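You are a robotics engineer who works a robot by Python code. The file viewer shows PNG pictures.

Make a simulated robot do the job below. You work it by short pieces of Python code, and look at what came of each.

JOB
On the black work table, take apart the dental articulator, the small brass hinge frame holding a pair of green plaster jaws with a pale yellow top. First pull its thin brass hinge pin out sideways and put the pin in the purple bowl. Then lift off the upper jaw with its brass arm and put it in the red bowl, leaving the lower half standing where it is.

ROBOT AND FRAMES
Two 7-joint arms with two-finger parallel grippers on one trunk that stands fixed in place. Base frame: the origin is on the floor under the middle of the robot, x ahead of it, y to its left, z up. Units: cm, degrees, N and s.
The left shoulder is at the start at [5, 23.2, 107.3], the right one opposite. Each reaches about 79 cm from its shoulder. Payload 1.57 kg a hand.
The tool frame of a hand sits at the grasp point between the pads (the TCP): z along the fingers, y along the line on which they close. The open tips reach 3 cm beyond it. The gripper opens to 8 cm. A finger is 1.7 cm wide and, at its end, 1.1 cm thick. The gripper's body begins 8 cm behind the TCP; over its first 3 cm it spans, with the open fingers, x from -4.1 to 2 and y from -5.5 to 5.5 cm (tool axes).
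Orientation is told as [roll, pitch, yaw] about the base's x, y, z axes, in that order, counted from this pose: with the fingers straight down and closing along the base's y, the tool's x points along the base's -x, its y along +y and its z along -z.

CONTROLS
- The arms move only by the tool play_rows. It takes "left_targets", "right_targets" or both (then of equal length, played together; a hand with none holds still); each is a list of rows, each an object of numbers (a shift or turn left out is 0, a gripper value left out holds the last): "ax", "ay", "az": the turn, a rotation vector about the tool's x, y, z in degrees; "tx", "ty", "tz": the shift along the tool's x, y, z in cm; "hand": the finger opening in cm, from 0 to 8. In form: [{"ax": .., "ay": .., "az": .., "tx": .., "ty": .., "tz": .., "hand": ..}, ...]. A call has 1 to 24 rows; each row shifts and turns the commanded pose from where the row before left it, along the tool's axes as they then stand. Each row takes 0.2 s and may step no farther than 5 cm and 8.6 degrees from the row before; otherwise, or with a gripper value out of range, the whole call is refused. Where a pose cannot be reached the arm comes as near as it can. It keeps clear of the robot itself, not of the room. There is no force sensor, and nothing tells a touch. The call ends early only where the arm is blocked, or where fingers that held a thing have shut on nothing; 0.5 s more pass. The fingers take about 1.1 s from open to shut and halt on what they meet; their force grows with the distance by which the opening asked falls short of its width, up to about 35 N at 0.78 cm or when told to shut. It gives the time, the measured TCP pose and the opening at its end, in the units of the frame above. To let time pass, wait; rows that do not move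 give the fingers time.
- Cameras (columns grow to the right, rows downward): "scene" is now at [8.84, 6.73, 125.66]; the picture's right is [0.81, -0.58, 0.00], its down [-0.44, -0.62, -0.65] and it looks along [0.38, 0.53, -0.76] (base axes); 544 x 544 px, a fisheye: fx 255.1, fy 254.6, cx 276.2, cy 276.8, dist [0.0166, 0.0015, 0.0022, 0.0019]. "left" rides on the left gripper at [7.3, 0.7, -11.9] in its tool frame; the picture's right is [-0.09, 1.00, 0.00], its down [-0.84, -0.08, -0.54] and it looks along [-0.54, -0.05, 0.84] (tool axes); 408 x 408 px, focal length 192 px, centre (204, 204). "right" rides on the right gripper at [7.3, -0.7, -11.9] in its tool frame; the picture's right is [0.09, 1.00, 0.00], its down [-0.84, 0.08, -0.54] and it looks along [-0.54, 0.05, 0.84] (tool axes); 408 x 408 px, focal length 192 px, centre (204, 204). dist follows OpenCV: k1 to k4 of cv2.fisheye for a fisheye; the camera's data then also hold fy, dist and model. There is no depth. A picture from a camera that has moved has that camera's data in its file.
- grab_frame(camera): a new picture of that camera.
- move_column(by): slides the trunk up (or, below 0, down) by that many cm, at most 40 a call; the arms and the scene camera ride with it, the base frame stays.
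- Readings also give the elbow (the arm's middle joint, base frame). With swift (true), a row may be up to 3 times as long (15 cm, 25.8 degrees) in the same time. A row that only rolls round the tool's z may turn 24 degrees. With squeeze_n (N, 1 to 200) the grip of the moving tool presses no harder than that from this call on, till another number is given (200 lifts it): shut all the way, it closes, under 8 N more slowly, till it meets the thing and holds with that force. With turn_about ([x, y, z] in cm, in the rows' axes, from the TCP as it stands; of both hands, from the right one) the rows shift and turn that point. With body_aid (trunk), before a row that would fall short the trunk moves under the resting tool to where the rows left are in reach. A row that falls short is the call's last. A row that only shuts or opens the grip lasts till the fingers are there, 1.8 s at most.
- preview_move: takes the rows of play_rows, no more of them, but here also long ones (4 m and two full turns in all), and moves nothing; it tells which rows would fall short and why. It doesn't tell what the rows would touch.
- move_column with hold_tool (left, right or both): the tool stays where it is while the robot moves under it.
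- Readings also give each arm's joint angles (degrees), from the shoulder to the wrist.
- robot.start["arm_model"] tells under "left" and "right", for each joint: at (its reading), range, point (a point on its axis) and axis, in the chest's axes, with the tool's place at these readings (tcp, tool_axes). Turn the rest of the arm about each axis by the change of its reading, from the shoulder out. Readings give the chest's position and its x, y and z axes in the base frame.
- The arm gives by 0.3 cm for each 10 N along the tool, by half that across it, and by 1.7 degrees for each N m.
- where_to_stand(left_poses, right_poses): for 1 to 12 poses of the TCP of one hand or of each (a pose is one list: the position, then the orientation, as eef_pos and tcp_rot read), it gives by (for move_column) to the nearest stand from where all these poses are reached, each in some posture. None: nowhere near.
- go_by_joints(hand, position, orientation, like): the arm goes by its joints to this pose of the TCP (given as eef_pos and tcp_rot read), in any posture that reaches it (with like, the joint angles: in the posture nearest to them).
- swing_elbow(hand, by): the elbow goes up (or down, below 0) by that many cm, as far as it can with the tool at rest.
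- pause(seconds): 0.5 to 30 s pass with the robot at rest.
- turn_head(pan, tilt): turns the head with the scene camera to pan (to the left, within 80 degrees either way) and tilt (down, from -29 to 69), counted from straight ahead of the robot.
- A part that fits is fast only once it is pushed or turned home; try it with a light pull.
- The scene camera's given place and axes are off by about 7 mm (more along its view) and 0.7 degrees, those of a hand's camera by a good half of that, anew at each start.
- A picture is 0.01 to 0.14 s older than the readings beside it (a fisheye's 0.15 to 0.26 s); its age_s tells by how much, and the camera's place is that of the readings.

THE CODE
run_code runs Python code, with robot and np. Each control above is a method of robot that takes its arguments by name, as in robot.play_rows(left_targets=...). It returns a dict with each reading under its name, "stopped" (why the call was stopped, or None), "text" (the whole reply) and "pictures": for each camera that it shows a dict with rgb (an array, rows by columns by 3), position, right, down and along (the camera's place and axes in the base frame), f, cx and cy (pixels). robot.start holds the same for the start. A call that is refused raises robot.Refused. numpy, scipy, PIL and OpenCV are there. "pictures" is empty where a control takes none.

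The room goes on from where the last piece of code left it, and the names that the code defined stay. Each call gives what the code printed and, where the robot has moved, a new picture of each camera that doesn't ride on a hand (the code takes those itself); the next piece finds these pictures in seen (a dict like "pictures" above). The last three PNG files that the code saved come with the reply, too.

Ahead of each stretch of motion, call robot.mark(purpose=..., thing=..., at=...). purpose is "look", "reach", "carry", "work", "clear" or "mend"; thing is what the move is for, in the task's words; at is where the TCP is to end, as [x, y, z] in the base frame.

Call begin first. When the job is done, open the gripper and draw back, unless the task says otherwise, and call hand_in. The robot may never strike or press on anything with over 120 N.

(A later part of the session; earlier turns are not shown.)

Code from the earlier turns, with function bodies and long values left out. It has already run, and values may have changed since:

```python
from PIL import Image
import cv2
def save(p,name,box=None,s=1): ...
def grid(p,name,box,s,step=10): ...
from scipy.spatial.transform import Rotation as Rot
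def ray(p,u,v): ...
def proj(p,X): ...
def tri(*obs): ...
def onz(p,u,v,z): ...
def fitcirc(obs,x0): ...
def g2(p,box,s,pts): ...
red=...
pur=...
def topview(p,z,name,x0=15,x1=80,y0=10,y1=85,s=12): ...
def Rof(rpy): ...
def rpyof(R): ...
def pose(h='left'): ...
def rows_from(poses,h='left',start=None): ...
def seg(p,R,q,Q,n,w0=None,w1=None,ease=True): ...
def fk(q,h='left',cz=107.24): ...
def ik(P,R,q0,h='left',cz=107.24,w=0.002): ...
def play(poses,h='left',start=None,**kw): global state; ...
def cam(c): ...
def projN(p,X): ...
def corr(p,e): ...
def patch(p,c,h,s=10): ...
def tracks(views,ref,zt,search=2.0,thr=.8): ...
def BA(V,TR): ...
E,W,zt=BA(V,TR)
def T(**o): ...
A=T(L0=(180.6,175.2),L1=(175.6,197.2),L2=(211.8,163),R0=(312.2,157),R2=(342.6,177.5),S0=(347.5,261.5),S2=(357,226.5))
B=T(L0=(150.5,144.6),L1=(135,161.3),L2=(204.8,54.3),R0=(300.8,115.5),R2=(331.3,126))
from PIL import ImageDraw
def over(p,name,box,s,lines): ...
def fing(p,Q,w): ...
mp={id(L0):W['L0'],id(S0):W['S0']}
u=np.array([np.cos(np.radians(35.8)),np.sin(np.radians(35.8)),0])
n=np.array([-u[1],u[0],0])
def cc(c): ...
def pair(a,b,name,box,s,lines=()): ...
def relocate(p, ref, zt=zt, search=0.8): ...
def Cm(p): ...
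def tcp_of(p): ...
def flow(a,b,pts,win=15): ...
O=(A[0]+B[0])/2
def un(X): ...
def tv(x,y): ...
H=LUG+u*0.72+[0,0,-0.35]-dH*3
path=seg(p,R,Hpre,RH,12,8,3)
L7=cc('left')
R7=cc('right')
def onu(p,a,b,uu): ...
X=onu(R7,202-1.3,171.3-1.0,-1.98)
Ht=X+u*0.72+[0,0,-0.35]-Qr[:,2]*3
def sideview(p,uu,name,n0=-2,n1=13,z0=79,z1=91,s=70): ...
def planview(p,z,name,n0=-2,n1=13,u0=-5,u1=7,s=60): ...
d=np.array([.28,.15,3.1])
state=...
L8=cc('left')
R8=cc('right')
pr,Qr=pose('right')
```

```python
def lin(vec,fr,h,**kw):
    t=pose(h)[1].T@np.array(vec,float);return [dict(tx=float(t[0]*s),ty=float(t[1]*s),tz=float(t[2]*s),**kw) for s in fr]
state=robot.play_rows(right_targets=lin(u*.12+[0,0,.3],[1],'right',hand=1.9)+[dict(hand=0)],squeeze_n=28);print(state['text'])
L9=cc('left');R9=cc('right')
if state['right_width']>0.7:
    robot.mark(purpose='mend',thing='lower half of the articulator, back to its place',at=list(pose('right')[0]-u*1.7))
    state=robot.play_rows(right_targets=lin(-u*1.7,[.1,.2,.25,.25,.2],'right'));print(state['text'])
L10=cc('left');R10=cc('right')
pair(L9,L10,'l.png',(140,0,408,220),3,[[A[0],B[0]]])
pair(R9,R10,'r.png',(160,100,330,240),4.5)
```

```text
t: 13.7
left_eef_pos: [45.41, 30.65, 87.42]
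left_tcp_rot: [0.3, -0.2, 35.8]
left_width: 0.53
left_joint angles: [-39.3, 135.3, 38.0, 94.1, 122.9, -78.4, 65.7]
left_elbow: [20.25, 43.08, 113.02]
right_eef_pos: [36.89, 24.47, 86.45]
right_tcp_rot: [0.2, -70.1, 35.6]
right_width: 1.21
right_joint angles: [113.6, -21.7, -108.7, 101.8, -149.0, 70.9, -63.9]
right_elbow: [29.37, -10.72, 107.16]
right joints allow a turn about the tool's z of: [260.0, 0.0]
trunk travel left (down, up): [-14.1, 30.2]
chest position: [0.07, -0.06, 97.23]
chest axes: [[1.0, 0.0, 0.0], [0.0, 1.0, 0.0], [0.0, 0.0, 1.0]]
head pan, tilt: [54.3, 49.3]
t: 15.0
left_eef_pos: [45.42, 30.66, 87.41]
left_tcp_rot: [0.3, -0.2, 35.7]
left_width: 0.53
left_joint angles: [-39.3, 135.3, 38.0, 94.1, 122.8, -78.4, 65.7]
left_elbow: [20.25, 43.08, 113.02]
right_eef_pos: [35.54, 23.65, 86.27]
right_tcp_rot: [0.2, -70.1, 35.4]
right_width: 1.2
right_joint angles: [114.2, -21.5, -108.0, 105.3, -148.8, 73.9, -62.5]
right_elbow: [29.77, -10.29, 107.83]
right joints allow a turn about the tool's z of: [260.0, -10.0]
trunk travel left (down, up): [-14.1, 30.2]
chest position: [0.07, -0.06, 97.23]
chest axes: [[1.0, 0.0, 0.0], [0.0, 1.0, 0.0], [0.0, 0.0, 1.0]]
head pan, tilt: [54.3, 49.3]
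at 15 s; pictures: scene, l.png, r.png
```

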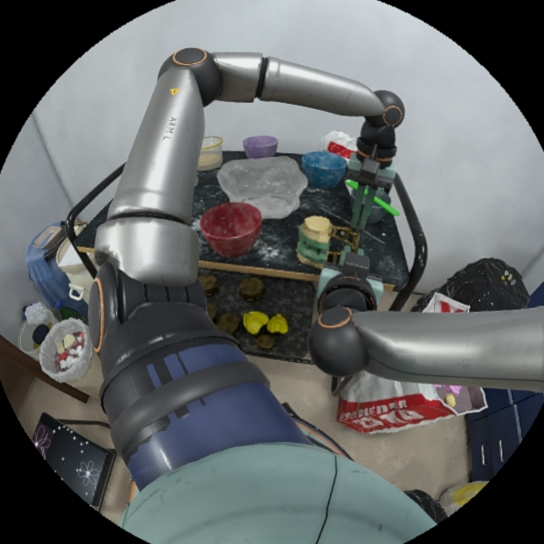

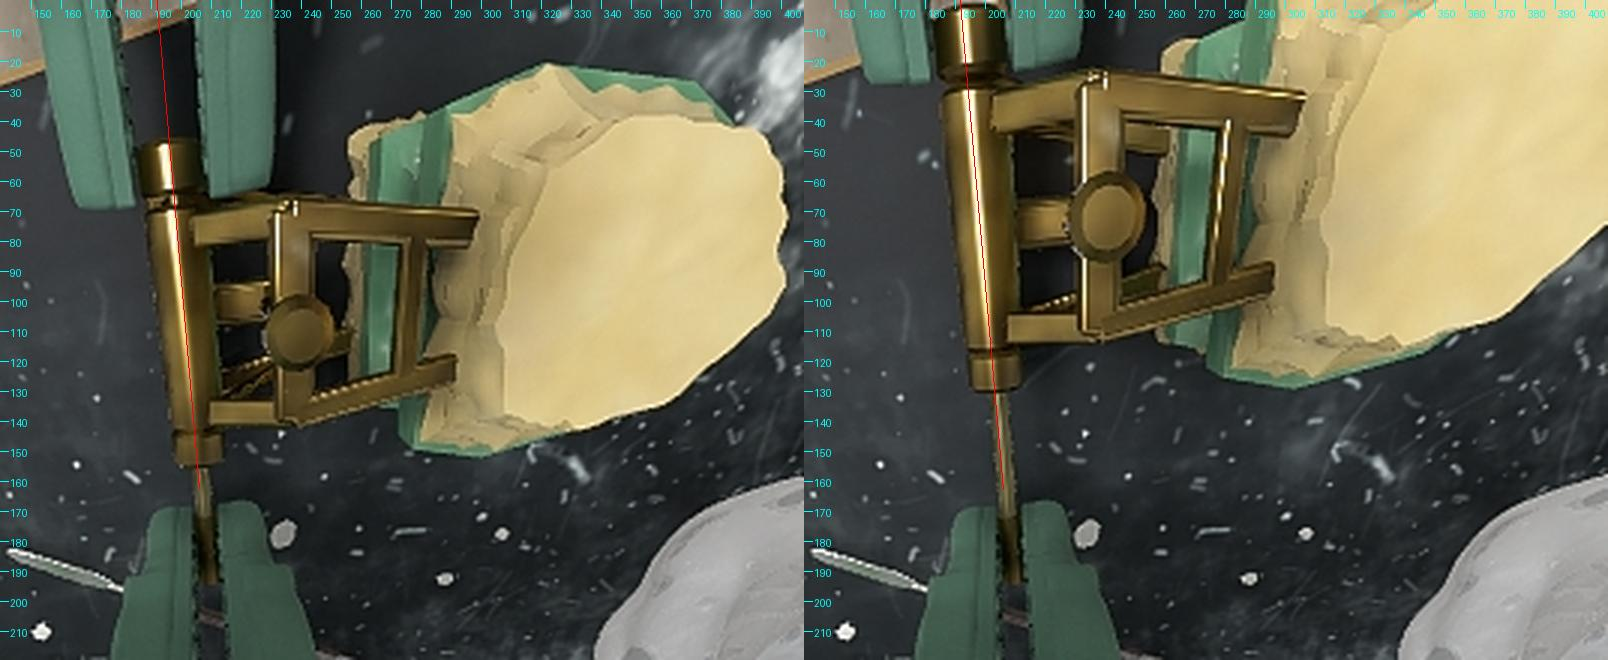

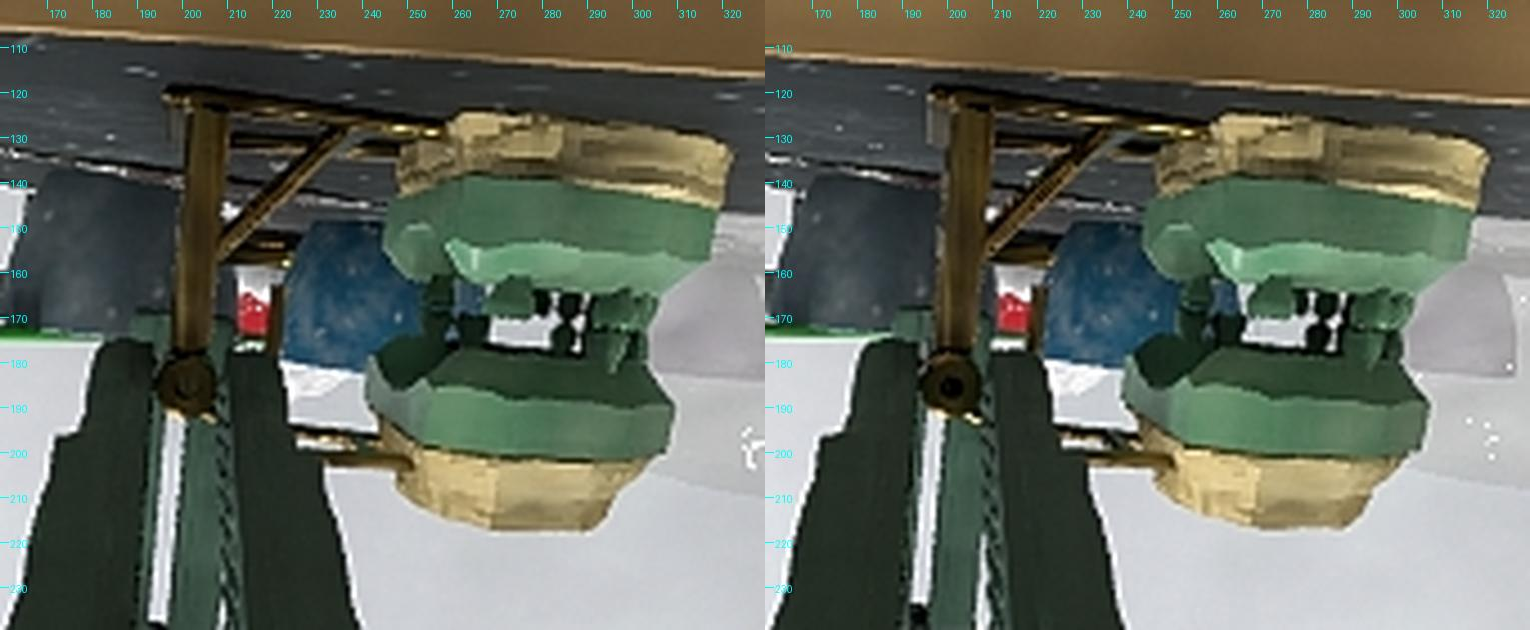

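```python
robot.mark(purpose='work',thing='brass hinge pin',at=list(pose()[0]+u*4.9))
state=robot.play_rows(left_targets=[dict(tx=-s) for s in (.25,.45,.6,.6,.6,.6,.6,.5,.4,.3)]);print(state['text'])
L11=cc('left');R11=cc('right')
over(L11,'l.png',(100,0,408,300),3.2,[[A[0],B[0]]])
pair(R10,R11,'r.png',(160,100,330,240),4.5)
```

```text
t: 17.3
left_eef_pos: [49.18, 33.49, 87.12]
left_tcp_rot: [0.3, -0.1, 35.7]
left_width: 0.53
left_joint angles: [-45.2, 137.9, 38.8, 81.3, 124.0, -80.0, 57.1]
left_elbow: [22.09, 42.22, 112.07]
right_eef_pos: [35.54, 23.65, 86.27]
right_tcp_rot: [0.3, -70.1, 35.5]
right_width: 1.2
right_joint angles: [114.2, -21.5, -108.0, 105.4, -148.8, 73.8, -62.5]
right_elbow: [29.31, -10.81, 107.55]
left joints allow a turn about the tool's z of: [230.0, -120.0]
trunk travel left (down, up): [-14.1, 30.2]
chest position: [0.07, -0.05, 97.23]
chest axes: [[1.0, 0.0, -0.0001], [0.0, 1.0, -0.0001], [0.0001, 0.0001, 1.0]]
head pan, tilt: [54.3, 49.3]
at 17 s; pictures: scene, l.png, r.png
```

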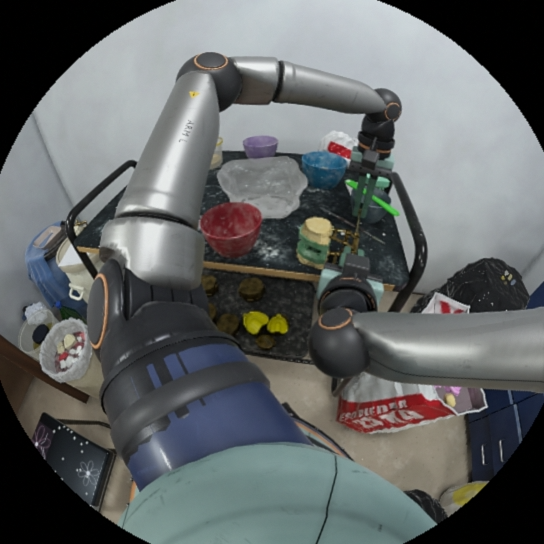

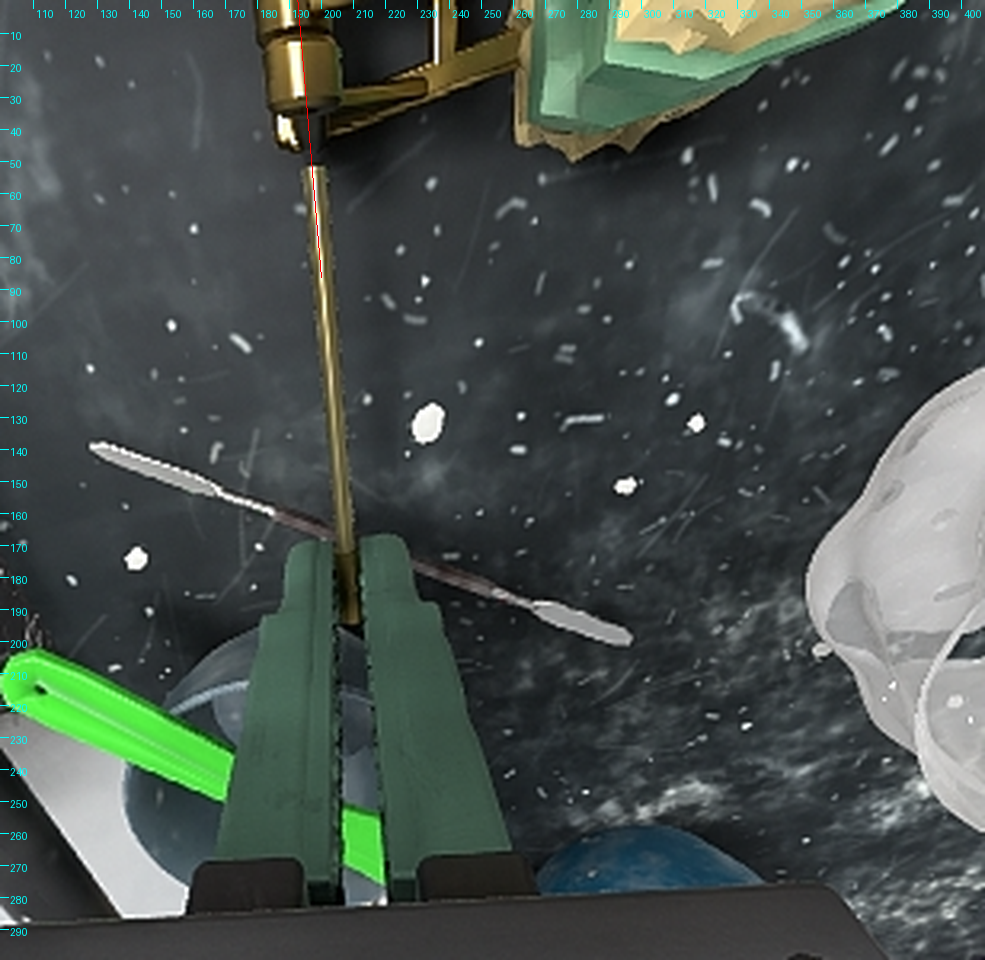

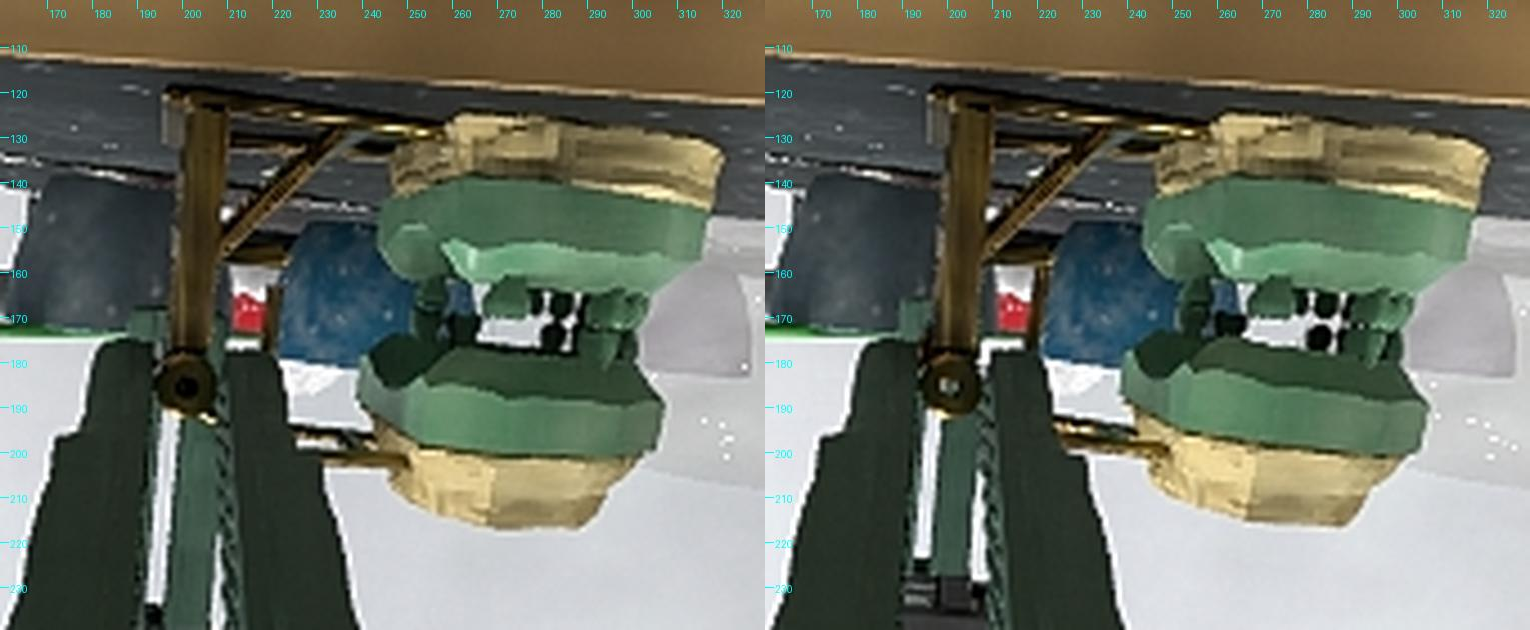

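```python
grid(R11,'r.png',(200,110,408,240),5)
grid(W['S1'],'a.png',(190,120,360,265),6)
grid(W['L1'],'l.png',(215,0,408,280),4)
```

```text
at 17 s; pictures: r.png, a.png, l.png
```

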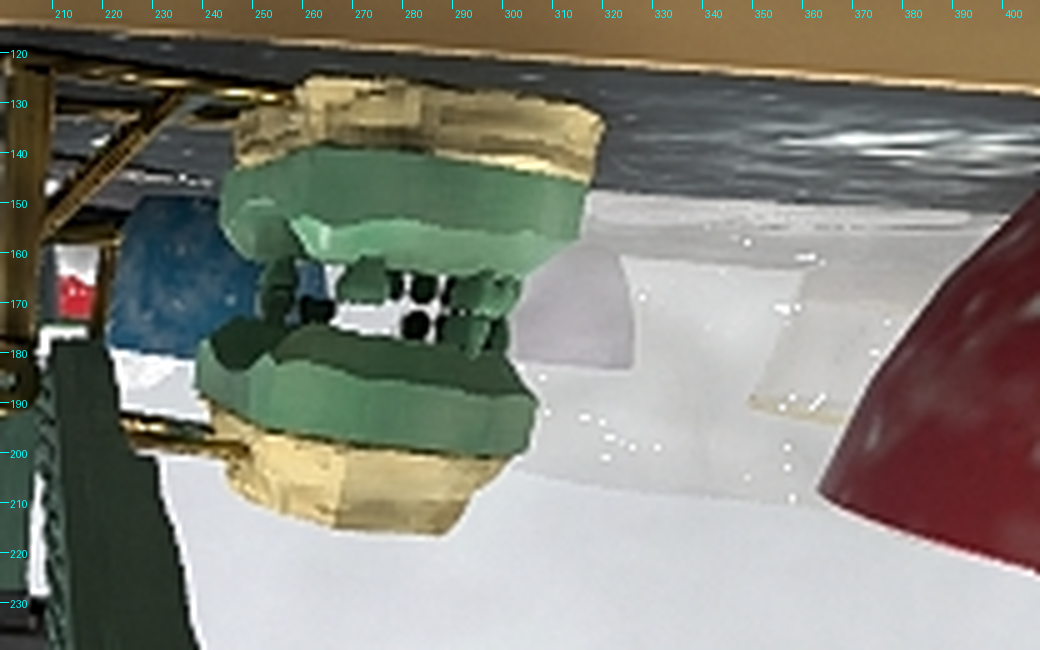

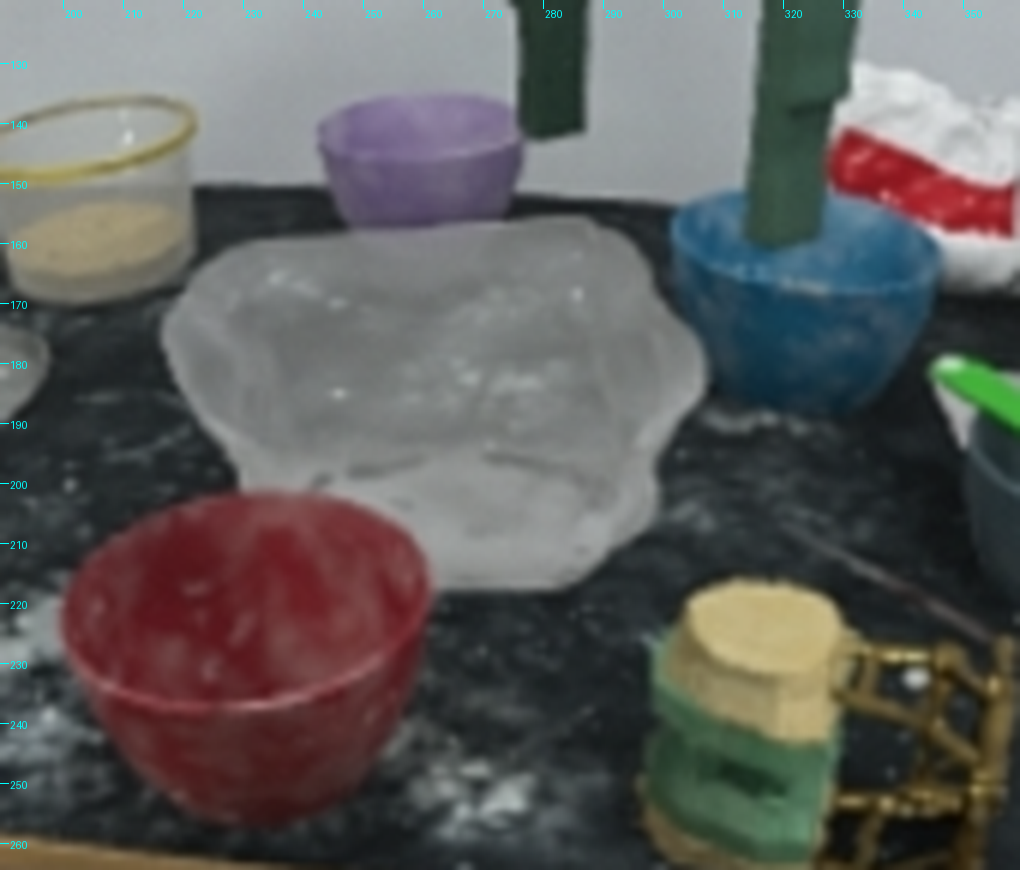

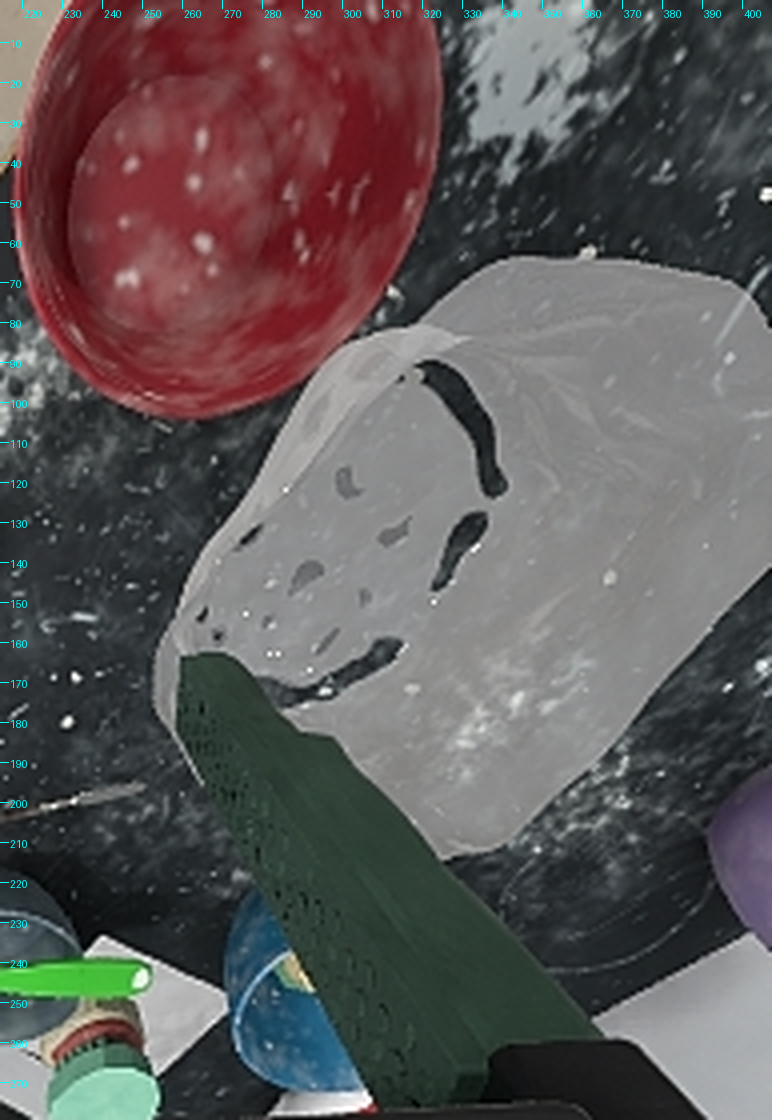

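```python
edgeS=[(230,159.8),(245,158.2),(260,157),(275,155.8),(287,155.3)]
for z in (86,88,89,90,91):
    print(z)
    for e in edgeS:
        X=onz(W['S1'],*e,z);print('  ',X,'R11',projN(R11,X).round(),'L1',projN(W['L1'],X).round(),'S0',projN(W['S0'],X).round())
purple=[(mp[id(p)],a,b) for p,a,b in pur]+g2(W['S1'],(190,120),6,[(318,132),(360,104),(430,93),(500,102),(490,152),(420,160),(350,152)])
print(fitcirc(purple,[54,80,86,5]))
print('purple rim z from R11',[ (lambda o,d:(o+d*np.linalg.norm([53.4-o[0],79.6-o[1]])/np.linalg.norm(d[:2])))(*ray(R11,a,b)) for a,b in ((326,183),(303,181.5))])
blue=g2(W['S1'],(190,120),6,[(671,228),(710,197),(880,205),(941,250),(880,290),(800,287),(710,266)])+g2(W['L1'],(215,0),4,[(280,948),(240,985),(237,1030),(280,1080),(340,1091)])
print(fitcirc(blue,[59,56,87,6]))
grid(corr(seen['scene'],E['S']),'a.png',(330,80,420,260),6)
grid(W['S0'],'l.png',(220,0,350,170),6)
save(R11['rgb'][::-1,::-1],'r.png',None,2.5)
```

```text
86
   [38.5  72.46 86.  ] R11 [353. 184.] L1 [446. 146.] S0 [233. 189.]
   [42.46 70.54 86.  ] R11 [332. 182.] L1 [419. 171.] S0 [247. 187.]
   [46.38 68.52 86.  ] R11 [312. 179.] L1 [396. 193.] S0 [261. 186.]
   [50.44 66.65 86.  ] R11 [293. 177.] L1 [376. 212.] S0 [275. 185.]
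   [53.6  64.96 86.  ] R11 [279. 176.] L1 [361. 226.] S0 [286. 184.]
88
   [36.47 68.05 88.  ] R11 [355. 194.] L1 [436. 139.] S0 [233. 191.]
   [40.17 66.26 88.  ] R11 [334. 192.] L1 [410. 165.] S0 [247. 189.]
   [43.82 64.38 88.  ] R11 [314. 189.] L1 [387. 187.] S0 [261. 188.]
   [47.6  62.63 88.  ] R11 [295. 187.] L1 [367. 207.] S0 [275. 187.]
   [50.55 61.05 88.  ] R11 [281. 185.] L1 [352. 221.] S0 [286. 186.]
89
   [35.46 65.84 89.  ] R11 [357. 200.] L1 [431. 134.] S0 [233. 192.]
   [39.02 64.12 89.  ] R11 [335. 197.] L1 [404. 161.] S0 [247. 190.]
   [42.54 62.3  89.  ] R11 [315. 195.] L1 [381. 184.] S0 [261. 189.]
   [46.19 60.62 89.  ] R11 [296. 192.] L1 [362. 205.] S0 [275. 188.]
   [49.03 59.1  89.  ] R11 [281. 190.] L1 [347. 219.] S0 [286. 187.]
90
   [34.44 63.64 90.  ] R11 [358. 207.] L1 [425. 130.] S0 [234. 193.]
   [37.87 61.98 90.  ] R11 [336. 204.] L1 [398. 157.] S0 [247. 192.]
   [41.26 60.23 90.  ] R11 [316. 201.] L1 [375. 180.] S0 [261. 190.]
   [44.77 58.61 90.  ] R11 [296. 198.] L1 [356. 201.] S0 [275. 189.]
   [47.5  57.15 90.  ] R11 [282. 196.] L1 [341. 216.] S0 [286. 188.]
91
   [33.43 61.43 91.  ] R11 [360. 214.] L1 [418. 125.] S0 [234. 194.]
   [36.72 59.84 91.  ] R11 [337. 210.] L1 [392. 153.] S0 [248. 193.]
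   [39.98 58.16 91.  ] R11 [317. 207.] L1 [369. 177.] S0 [261. 192.]
   [43.35 56.6  91.  ] R11 [297. 204.] L1 [350. 198.] S0 [275. 190.]
   [45.98 55.19 91.  ] R11 [283. 202.] L1 [335. 213.] S0 [286. 190.]
(array([53.18, 79.04, 87.06,  5.97]), np.float64(0.40625114481834856))
purple rim z from R11 [array([47.6 , 81.91, 87.16]), array([53.53, 79.54, 87.54])]
(array([57.82, 53.81, 87.99,  6.22]), np.float64(0.3099068657545425))
at 17 s; pictures: a.png, l.png, r.png
```

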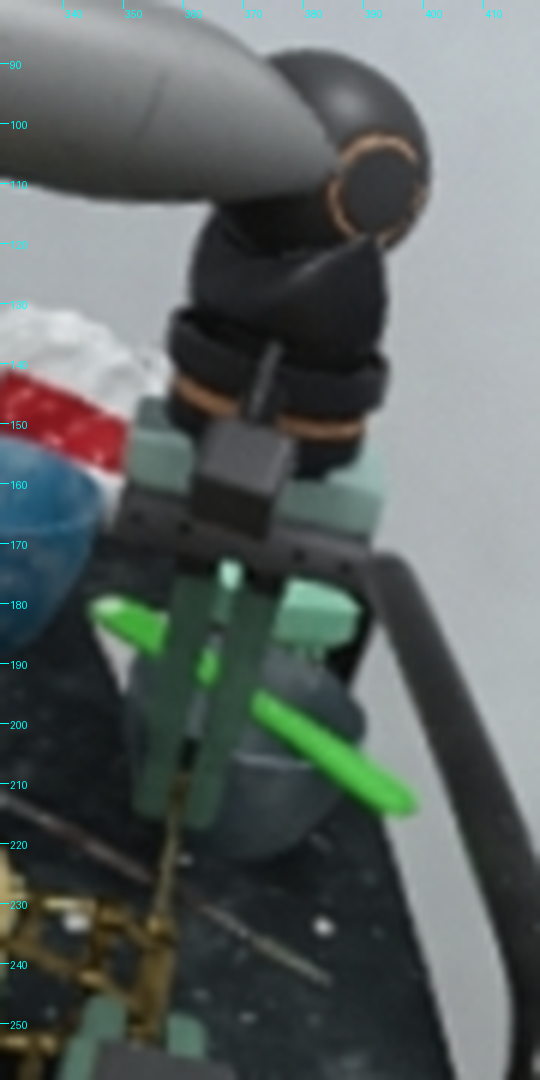

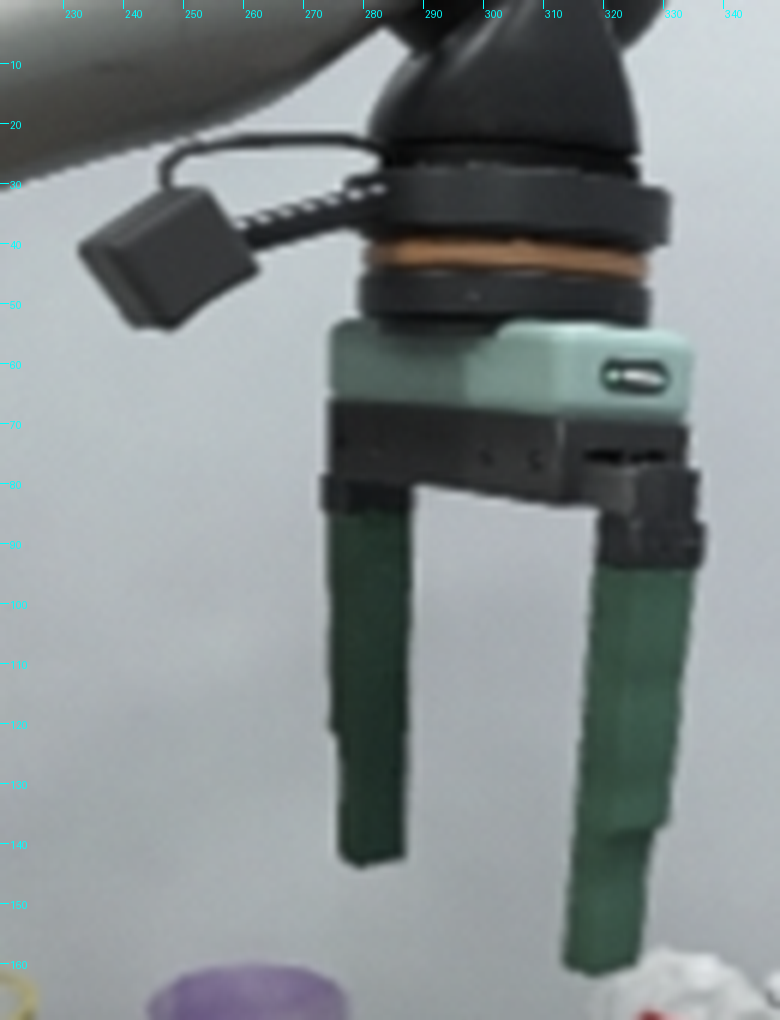

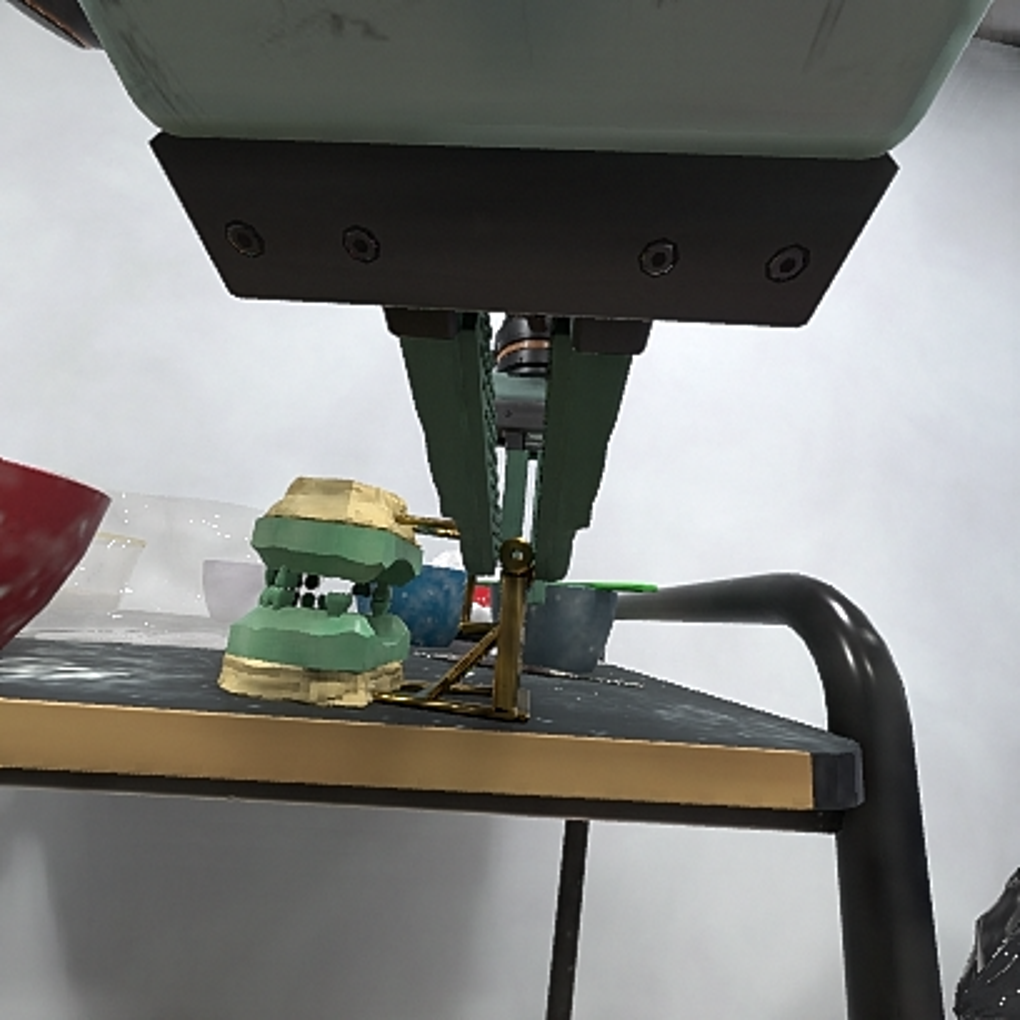

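```python
from scipy.interpolate import PchipInterpolator
def spline(way,step=3.6,astep=6.5,nmin=3):
    # way: list of (pos, R, width or None); smooth path, eased at both ends
    P=np.array([w[0] for w in way],float);R0_=way[0][1]
    Av=np.array([Rot.from_matrix(w[1]@R0_.T).as_rotvec(degrees=True) for w in way])
    ds=np.maximum(np.linalg.norm(np.diff(P,axis=0),axis=1)/step,np.linalg.norm(np.diff(Av,axis=0),axis=1)/astep)
    s=np.r_[0,np.cumsum(ds)];N=max(nmin,int(np.ceil(s[-1]+1.8)))
    v=np.ones(N);v[0]=v[-1]=.35
    if N>4:v[1]=v[-2]=.75
    t=np.cumsum(v)/v.sum()*s[-1]
    fp_,fa=PchipInterpolator(s,P),PchipInterpolator(s,Av)
    ws=[w[2] for w in way]
    return [(fp_(x),Rot.from_rotvec(fa(x),degrees=True).as_matrix()@R0_,None if ws[0] is None else float(np.interp(x,s,ws))) for x in t]
p,R=pose();RP=Rof([0,-62,49.3]);PB=np.array([53.2,79.1,0]);eo=np.array([np.cos(np.radians(49.3)),np.sin(np.radians(49.3)),0])
Pend=PB-eo*0.6+[0,0,89.2]
path=spline([(p,R,None),(p+[0,0.4,6],R,None),([50,42,100],Rof([0,-12,38]),None),([51.5,60,101.5],Rof([0,-38,44]),None),([52.6,75,100.5],Rof([0,-59,48.5]),None),(Pend+[0,0,7.3],RP,None)])
print(len(path))
for P,Q,w in path:print(P,'tip',P+Q@[8.06,0,1.6],'cam',P+Q@[7.3,0,-13])
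pv=robot.preview_move(left_targets=rows_from(path+[(Pend,RP,None)]))['text'];print(pv)
if 'short' not in pv:
    robot.mark(purpose='carry',thing='brass hinge pin to the purple bowl',at=list(Pend))
    play(path)
    L12=cc('left');R12=cc('right')
    circ=lambda c,r,z:[[c[0]+r*np.cos(a),c[1]+r*np.sin(a),z] for a in np.linspace(0,2*np.pi,60)]
    p,R=pose()
    over(L12,'l.png',(60,0,360,260),3.5,[circ(PB,5.97,87.1),[p+R@[-.9,0,1.6],p+R@[8.06,0,1.6]]])
    pair(R11,R12,'r.png',(160,100,330,240),4.5)
```

```text
18
[49.18 33.51 88.45] tip [42.63 28.81 86.83] cam [ 43.27  29.18 101.43]
[49.18 33.66 91.11] tip [42.63 28.97 89.49] cam [ 43.27  29.33 104.1 ]
[49.2  34.16 94.06] tip [42.66 29.47 92.41] cam [ 43.25  29.8  107.02]
[49.41 36.29 96.84] tip [43.   31.59 94.77] cam [ 42.95  31.48 109.39]
[49.75 39.49 99.08] tip [43.58 34.81 96.34] cam [ 42.52  33.98 110.9 ]
[ 50.06  42.63 100.11] tip [44.16 37.99 96.75] cam [ 42.18  36.43 111.15]
[ 50.34  45.76 100.59] tip [44.75 41.21 96.64] cam [ 41.92  38.9  110.79]
[ 50.63  49.14 100.97] tip [45.41 44.71 96.42] cam [ 41.71  41.56 110.21]
[ 50.92  52.65 101.25] tip [46.11 48.39 96.12] cam [ 41.59  44.37 109.42]
[ 51.2   56.19 101.43] tip [46.85 52.17 95.74] cam [ 41.55  47.26 108.46]
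[ 51.47  59.67 101.5 ] tip [47.57 55.91 95.32] cam [ 41.6   50.16 107.36]
[ 51.75  63.17 101.46] tip [48.32 59.75 94.82] cam [ 41.72  53.15 106.08]
[ 52.02  66.81 101.33] tip [49.12 63.79 94.26] cam [ 41.94  56.31 104.57]
[ 52.28  70.34 101.08] tip [49.88 67.75 93.67] cam [ 42.24  59.49 103.01]
[ 52.51  73.55 100.73] tip [50.51 71.33 93.07] cam [ 42.57  62.47 101.57]
[52.67 76.23 99.81] tip [50.95 74.26 92.03] cam [42.85 65.02 99.95]
[52.77 77.92 97.63] tip [51.18 76.08 89.79] cam [43.02 66.65 97.41]
[52.81 78.65 96.5 ] tip [51.26 76.85 88.63] cam [43.09 67.34 96.16]
every row is in reach
t: 21.4
left_eef_pos: [52.67, 78.33, 96.74]
left_tcp_rot: [-0.1, -61.9, 49.3]
left_width: 0.53
left_joint angles: [-47.3, 116.3, 32.0, 44.2, 82.0, -34.6, 38.4]
left_elbow: [16.54, 48.86, 105.66]
right_eef_pos: [35.52, 23.61, 86.28]
right_tcp_rot: [0.4, -70.1, 35.5]
right_width: 1.2
right_joint angles: [114.1, -21.4, -108.1, 105.5, -148.9, 73.8, -62.4]
right_elbow: [29.31, -10.81, 107.55]
left joints allow a turn about the tool's z of: [210.0, -130.0]
trunk travel left (down, up): [-14.1, 30.2]
chest position: [0.07, -0.06, 97.3]
chest axes: [[1.0, 0.0, 0.0], [0.0, 1.0, 0.0], [0.0, 0.0, 1.0]]
head pan, tilt: [54.3, 49.3]
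at 21 s; pictures: scene, l.png, r.png
```

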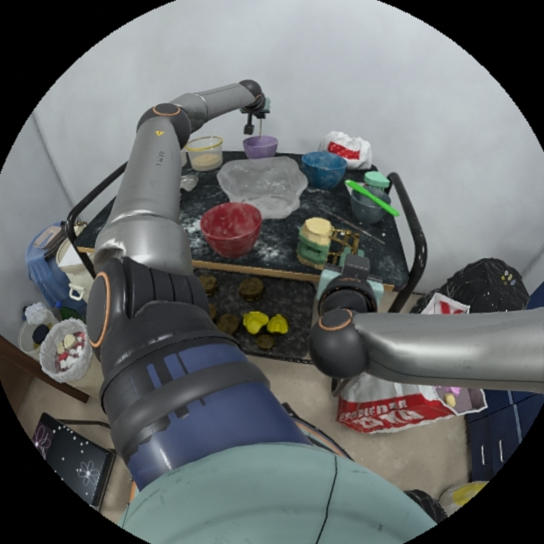

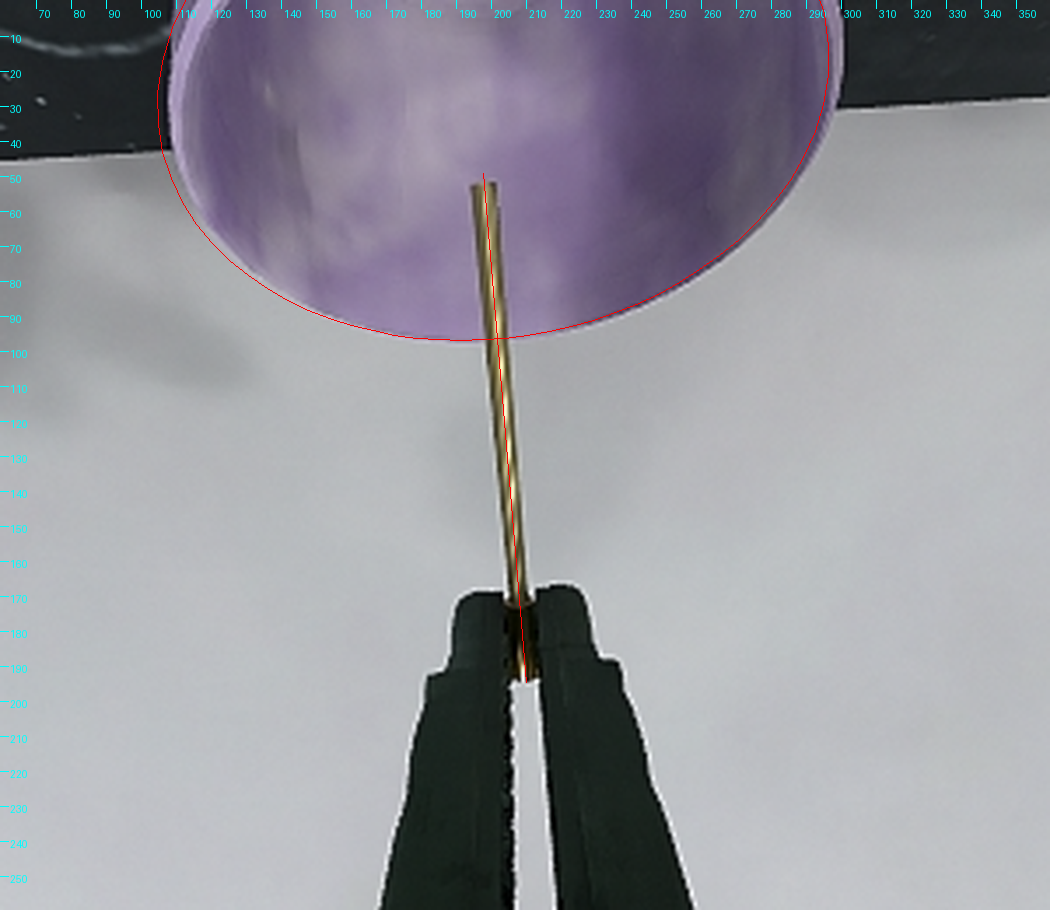

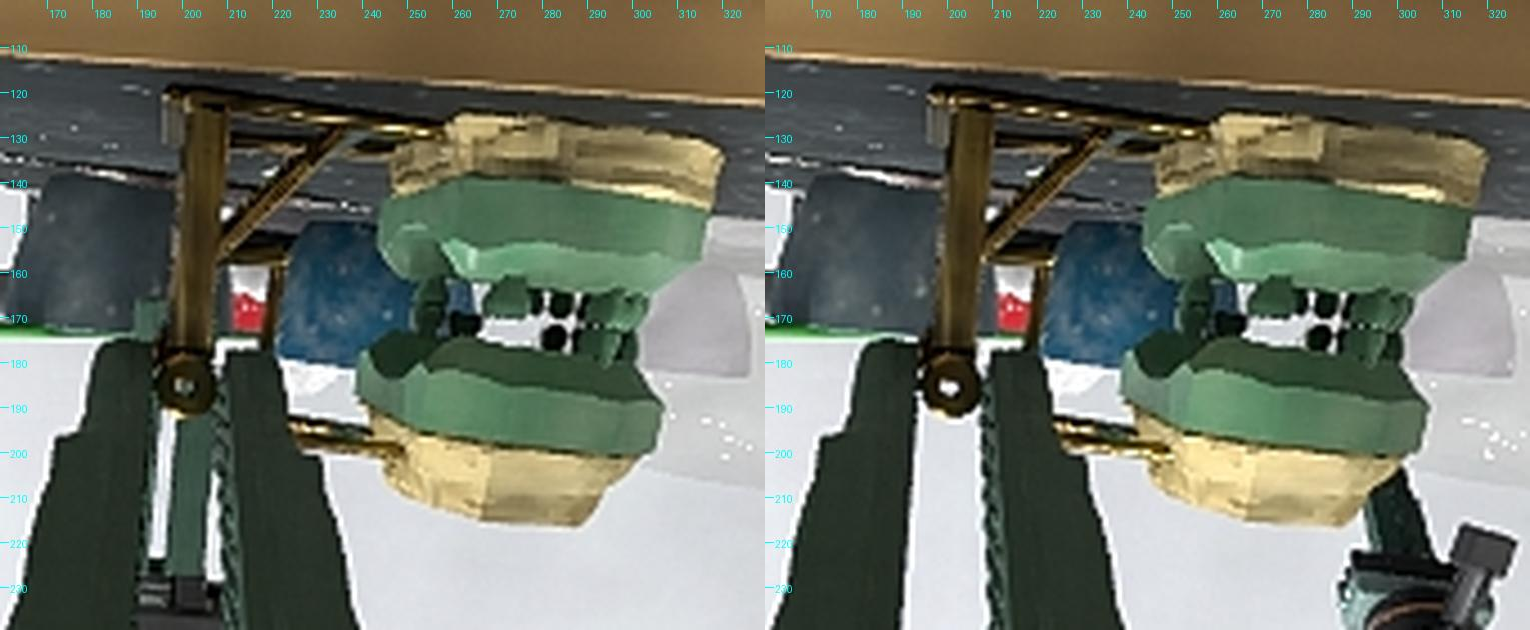

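```python
Pend=PB-eo*0.35+[-.1,.1,89.1]
p,R=pose();path=seg(p,R,Pend,RP,5)
pv=robot.preview_move(left_targets=rows_from(path))['text'];print(pv)
if 'short' not in pv:
    play(path)
    L13=cc('left');S13=cc('scene')
    if state['stopped'] is None and np.linalg.norm(pose()[0]-Pend)<0.8:
        robot.mark(purpose='clear',thing='brass hinge pin',at=list(Pend))
        state=robot.play_rows(left_targets=[dict(hand=2.2)]);print(state['text'])
    L14=cc('left');S14=cc('scene')
    pair(L13,L14,'l.png',(80,40,330,260),3)
    pair(S13,S14,'a.png',(225,95,295,175),9)
```

```text
every row is in reach
t: 22.8
left_eef_pos: [52.89, 78.96, 88.99]
left_tcp_rot: [0.1, -62.0, 49.3]
left_width: 0.53
left_joint angles: [-56.8, 115.1, 29.4, 45.4, 77.4, -25.4, 50.2]
left_elbow: [17.17, 49.51, 103.14]
right_eef_pos: [35.52, 23.61, 86.28]
right_tcp_rot: [0.4, -70.0, 35.5]
right_width: 1.2
right_joint angles: [114.1, -21.4, -108.1, 105.5, -148.9, 73.8, -62.4]
right_elbow: [29.31, -10.81, 107.55]
left joints allow a turn about the tool's z of: [220.0, -120.0]
trunk travel left (down, up): [-14.1, 30.2]
chest position: [0.07, -0.06, 97.3]
chest axes: [[1.0, 0.0, 0.0], [0.0, 1.0, 0.0001], [0.0, -0.0001, 1.0]]
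head pan, tilt: [54.3, 49.3]
t: 23.3
left_eef_pos: [52.9, 78.92, 88.96]
left_tcp_rot: [0.1, -62.5, 49.1]
left_width: 2.28
left_joint angles: [-56.5, 114.9, 28.9, 46.1, 75.5, -25.0, 52.2]
left_elbow: [16.91, 49.46, 103.06]
right_eef_pos: [35.52, 23.61, 86.28]
right_tcp_rot: [0.4, -70.0, 35.5]
right_width: 1.2
right_joint angles: [114.1, -21.4, -108.1, 105.5, -148.9, 73.8, -62.4]
right_elbow: [29.31, -10.81, 107.55]
left joints allow a turn about the tool's z of: [220.0, -120.0]
trunk travel left (down, up): [-14.1, 30.2]
chest position: [0.07, -0.06, 97.3]
chest axes: [[1.0, 0.0, 0.0], [0.0, 1.0, 0.0001], [0.0, -0.0001, 1.0]]
head pan, tilt: [54.3, 49.3]
at 23 s; pictures: scene, l.png, a.png
```

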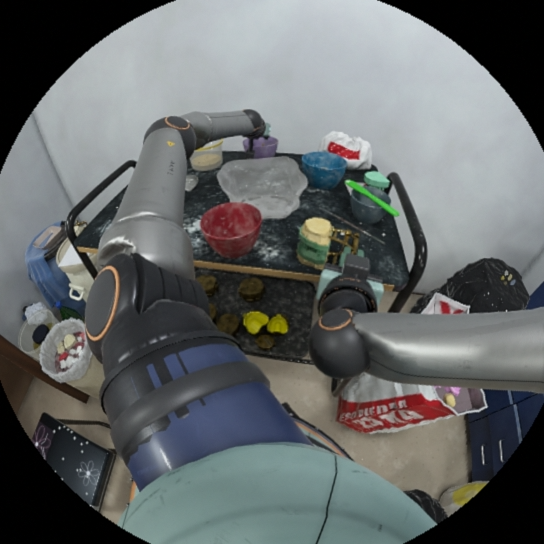

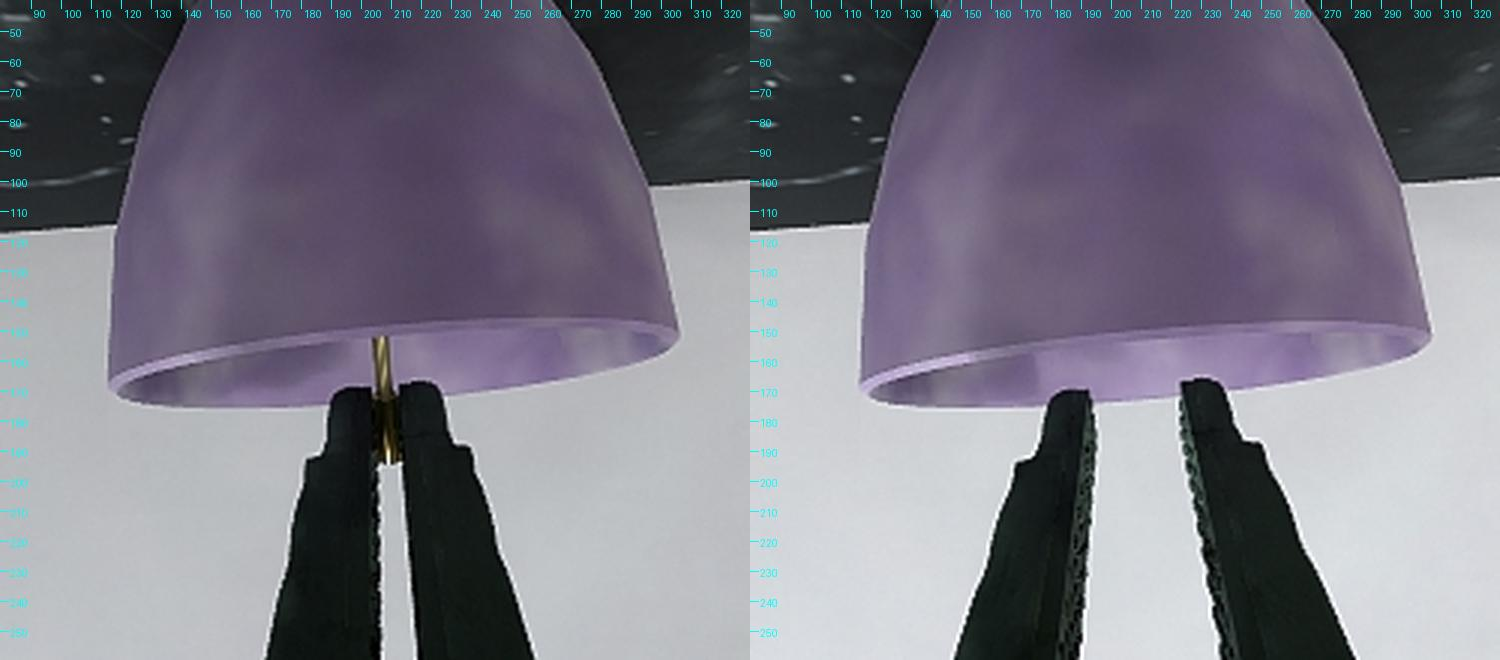

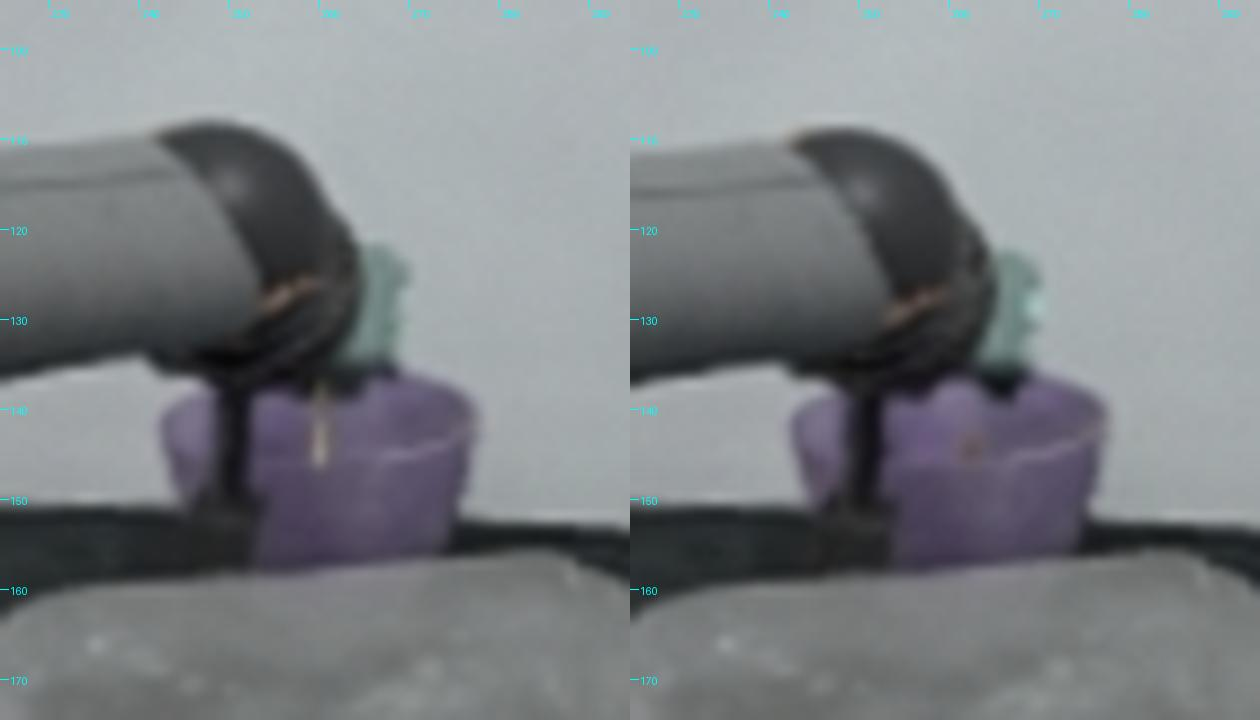

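```python
R14=cc('right')
sideview(R14,-0.7,'r.png')
redo=[(mp[id(p)],a,b) for p,a,b in red]+g2(W['S1'],(190,120),6,[(60,615),(130,525),(280,492),(380,515),(432,590),(370,675),(220,712),(110,685)])+g2(W['L1'],(215,0),4,[(65,5),(14,200),(70,360),(190,418),(330,355),(430,210),(441,80)])
rb,e=fitcirc(redo,[24,44,87,6]);print(rb,e);RBc=np.array([rb[0],rb[1],0])
for a,b in [((414,410),(202,138)),((403,482),(194,181)),((422,586),(204,242)),((294,452),(131,163)),((291,648),(127,278)),((439,632),(212,270))]:
    print('floor',tri(*g2(W['L0'],(205,0),9,[a]),*g2(W['L1'],(215,0),4,[b])))
for z in (80.5,81):print([ (onz(p,a,b,z)-RBc) for p,a,b in g2(W['L1'],(215,0),4,[(185,74),(274,170),(165,331),(69,220)])])
# outer profile from the side silhouette
for p,a,b in g2(R11,(200,110),5,[(819,490),(843,440),(870,385),(910,330),(955,270),(1000,228),(1036,190)]):
    o,d=ray(p,a,b);t=((RBc-o)[:2]@d[:2])/(d[:2]@d[:2]);X=o+d*t;print('r,z',np.linalg.norm((X-RBc)[:2]).round(2),X[2].round(2))
grid(cc('scene'),'a.png',(290,200,375,280),11)
```

```text
[24.08 44.14 87.27  5.94] 0.2740806955479229
floor (array([22.17, 45.09, 80.98]), [array([-0. , -0.1]), array([0. , 0.1])])
floor (array([23.28, 44.95, 80.81]), [array([-0. , -0.1]), array([0. , 0.1])])
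floor (array([25.06, 45.32, 81.26]), [array([-0. , -0.1]), array([0. , 0.1])])
floor (array([22.6 , 42.72, 80.94]), [array([-0. , -0.1]), array([0. , 0.1])])
floor (array([25.87, 42.67, 80.91]), [array([-0. , -0.1]), array([0. , 0.1])])
floor (array([25.89, 45.83, 80.7 ]), [array([-0.,  0.]), array([-0. , -0.1])])
[array([-3.67,  0.37, 80.5 ]), array([-0.89,  3.66, 80.5 ]), array([ 3.59,  0.11, 80.5 ]), array([-0.15, -3.53, 80.5 ])]
[array([-3.58,  0.26, 81.  ]), array([-0.84,  3.49, 81.  ]), array([ 3.57, -0.  , 81.  ]), array([-0.11, -3.59, 81.  ])]
r,z 5.67 87.17
r,z 5.5 85.96
r,z 5.32 84.66
r,z 4.92 83.39
r,z 4.5 82.06
r,z 4.01 81.16
r,z 3.65 80.38
at 23 s; pictures: r.png, a.png
```

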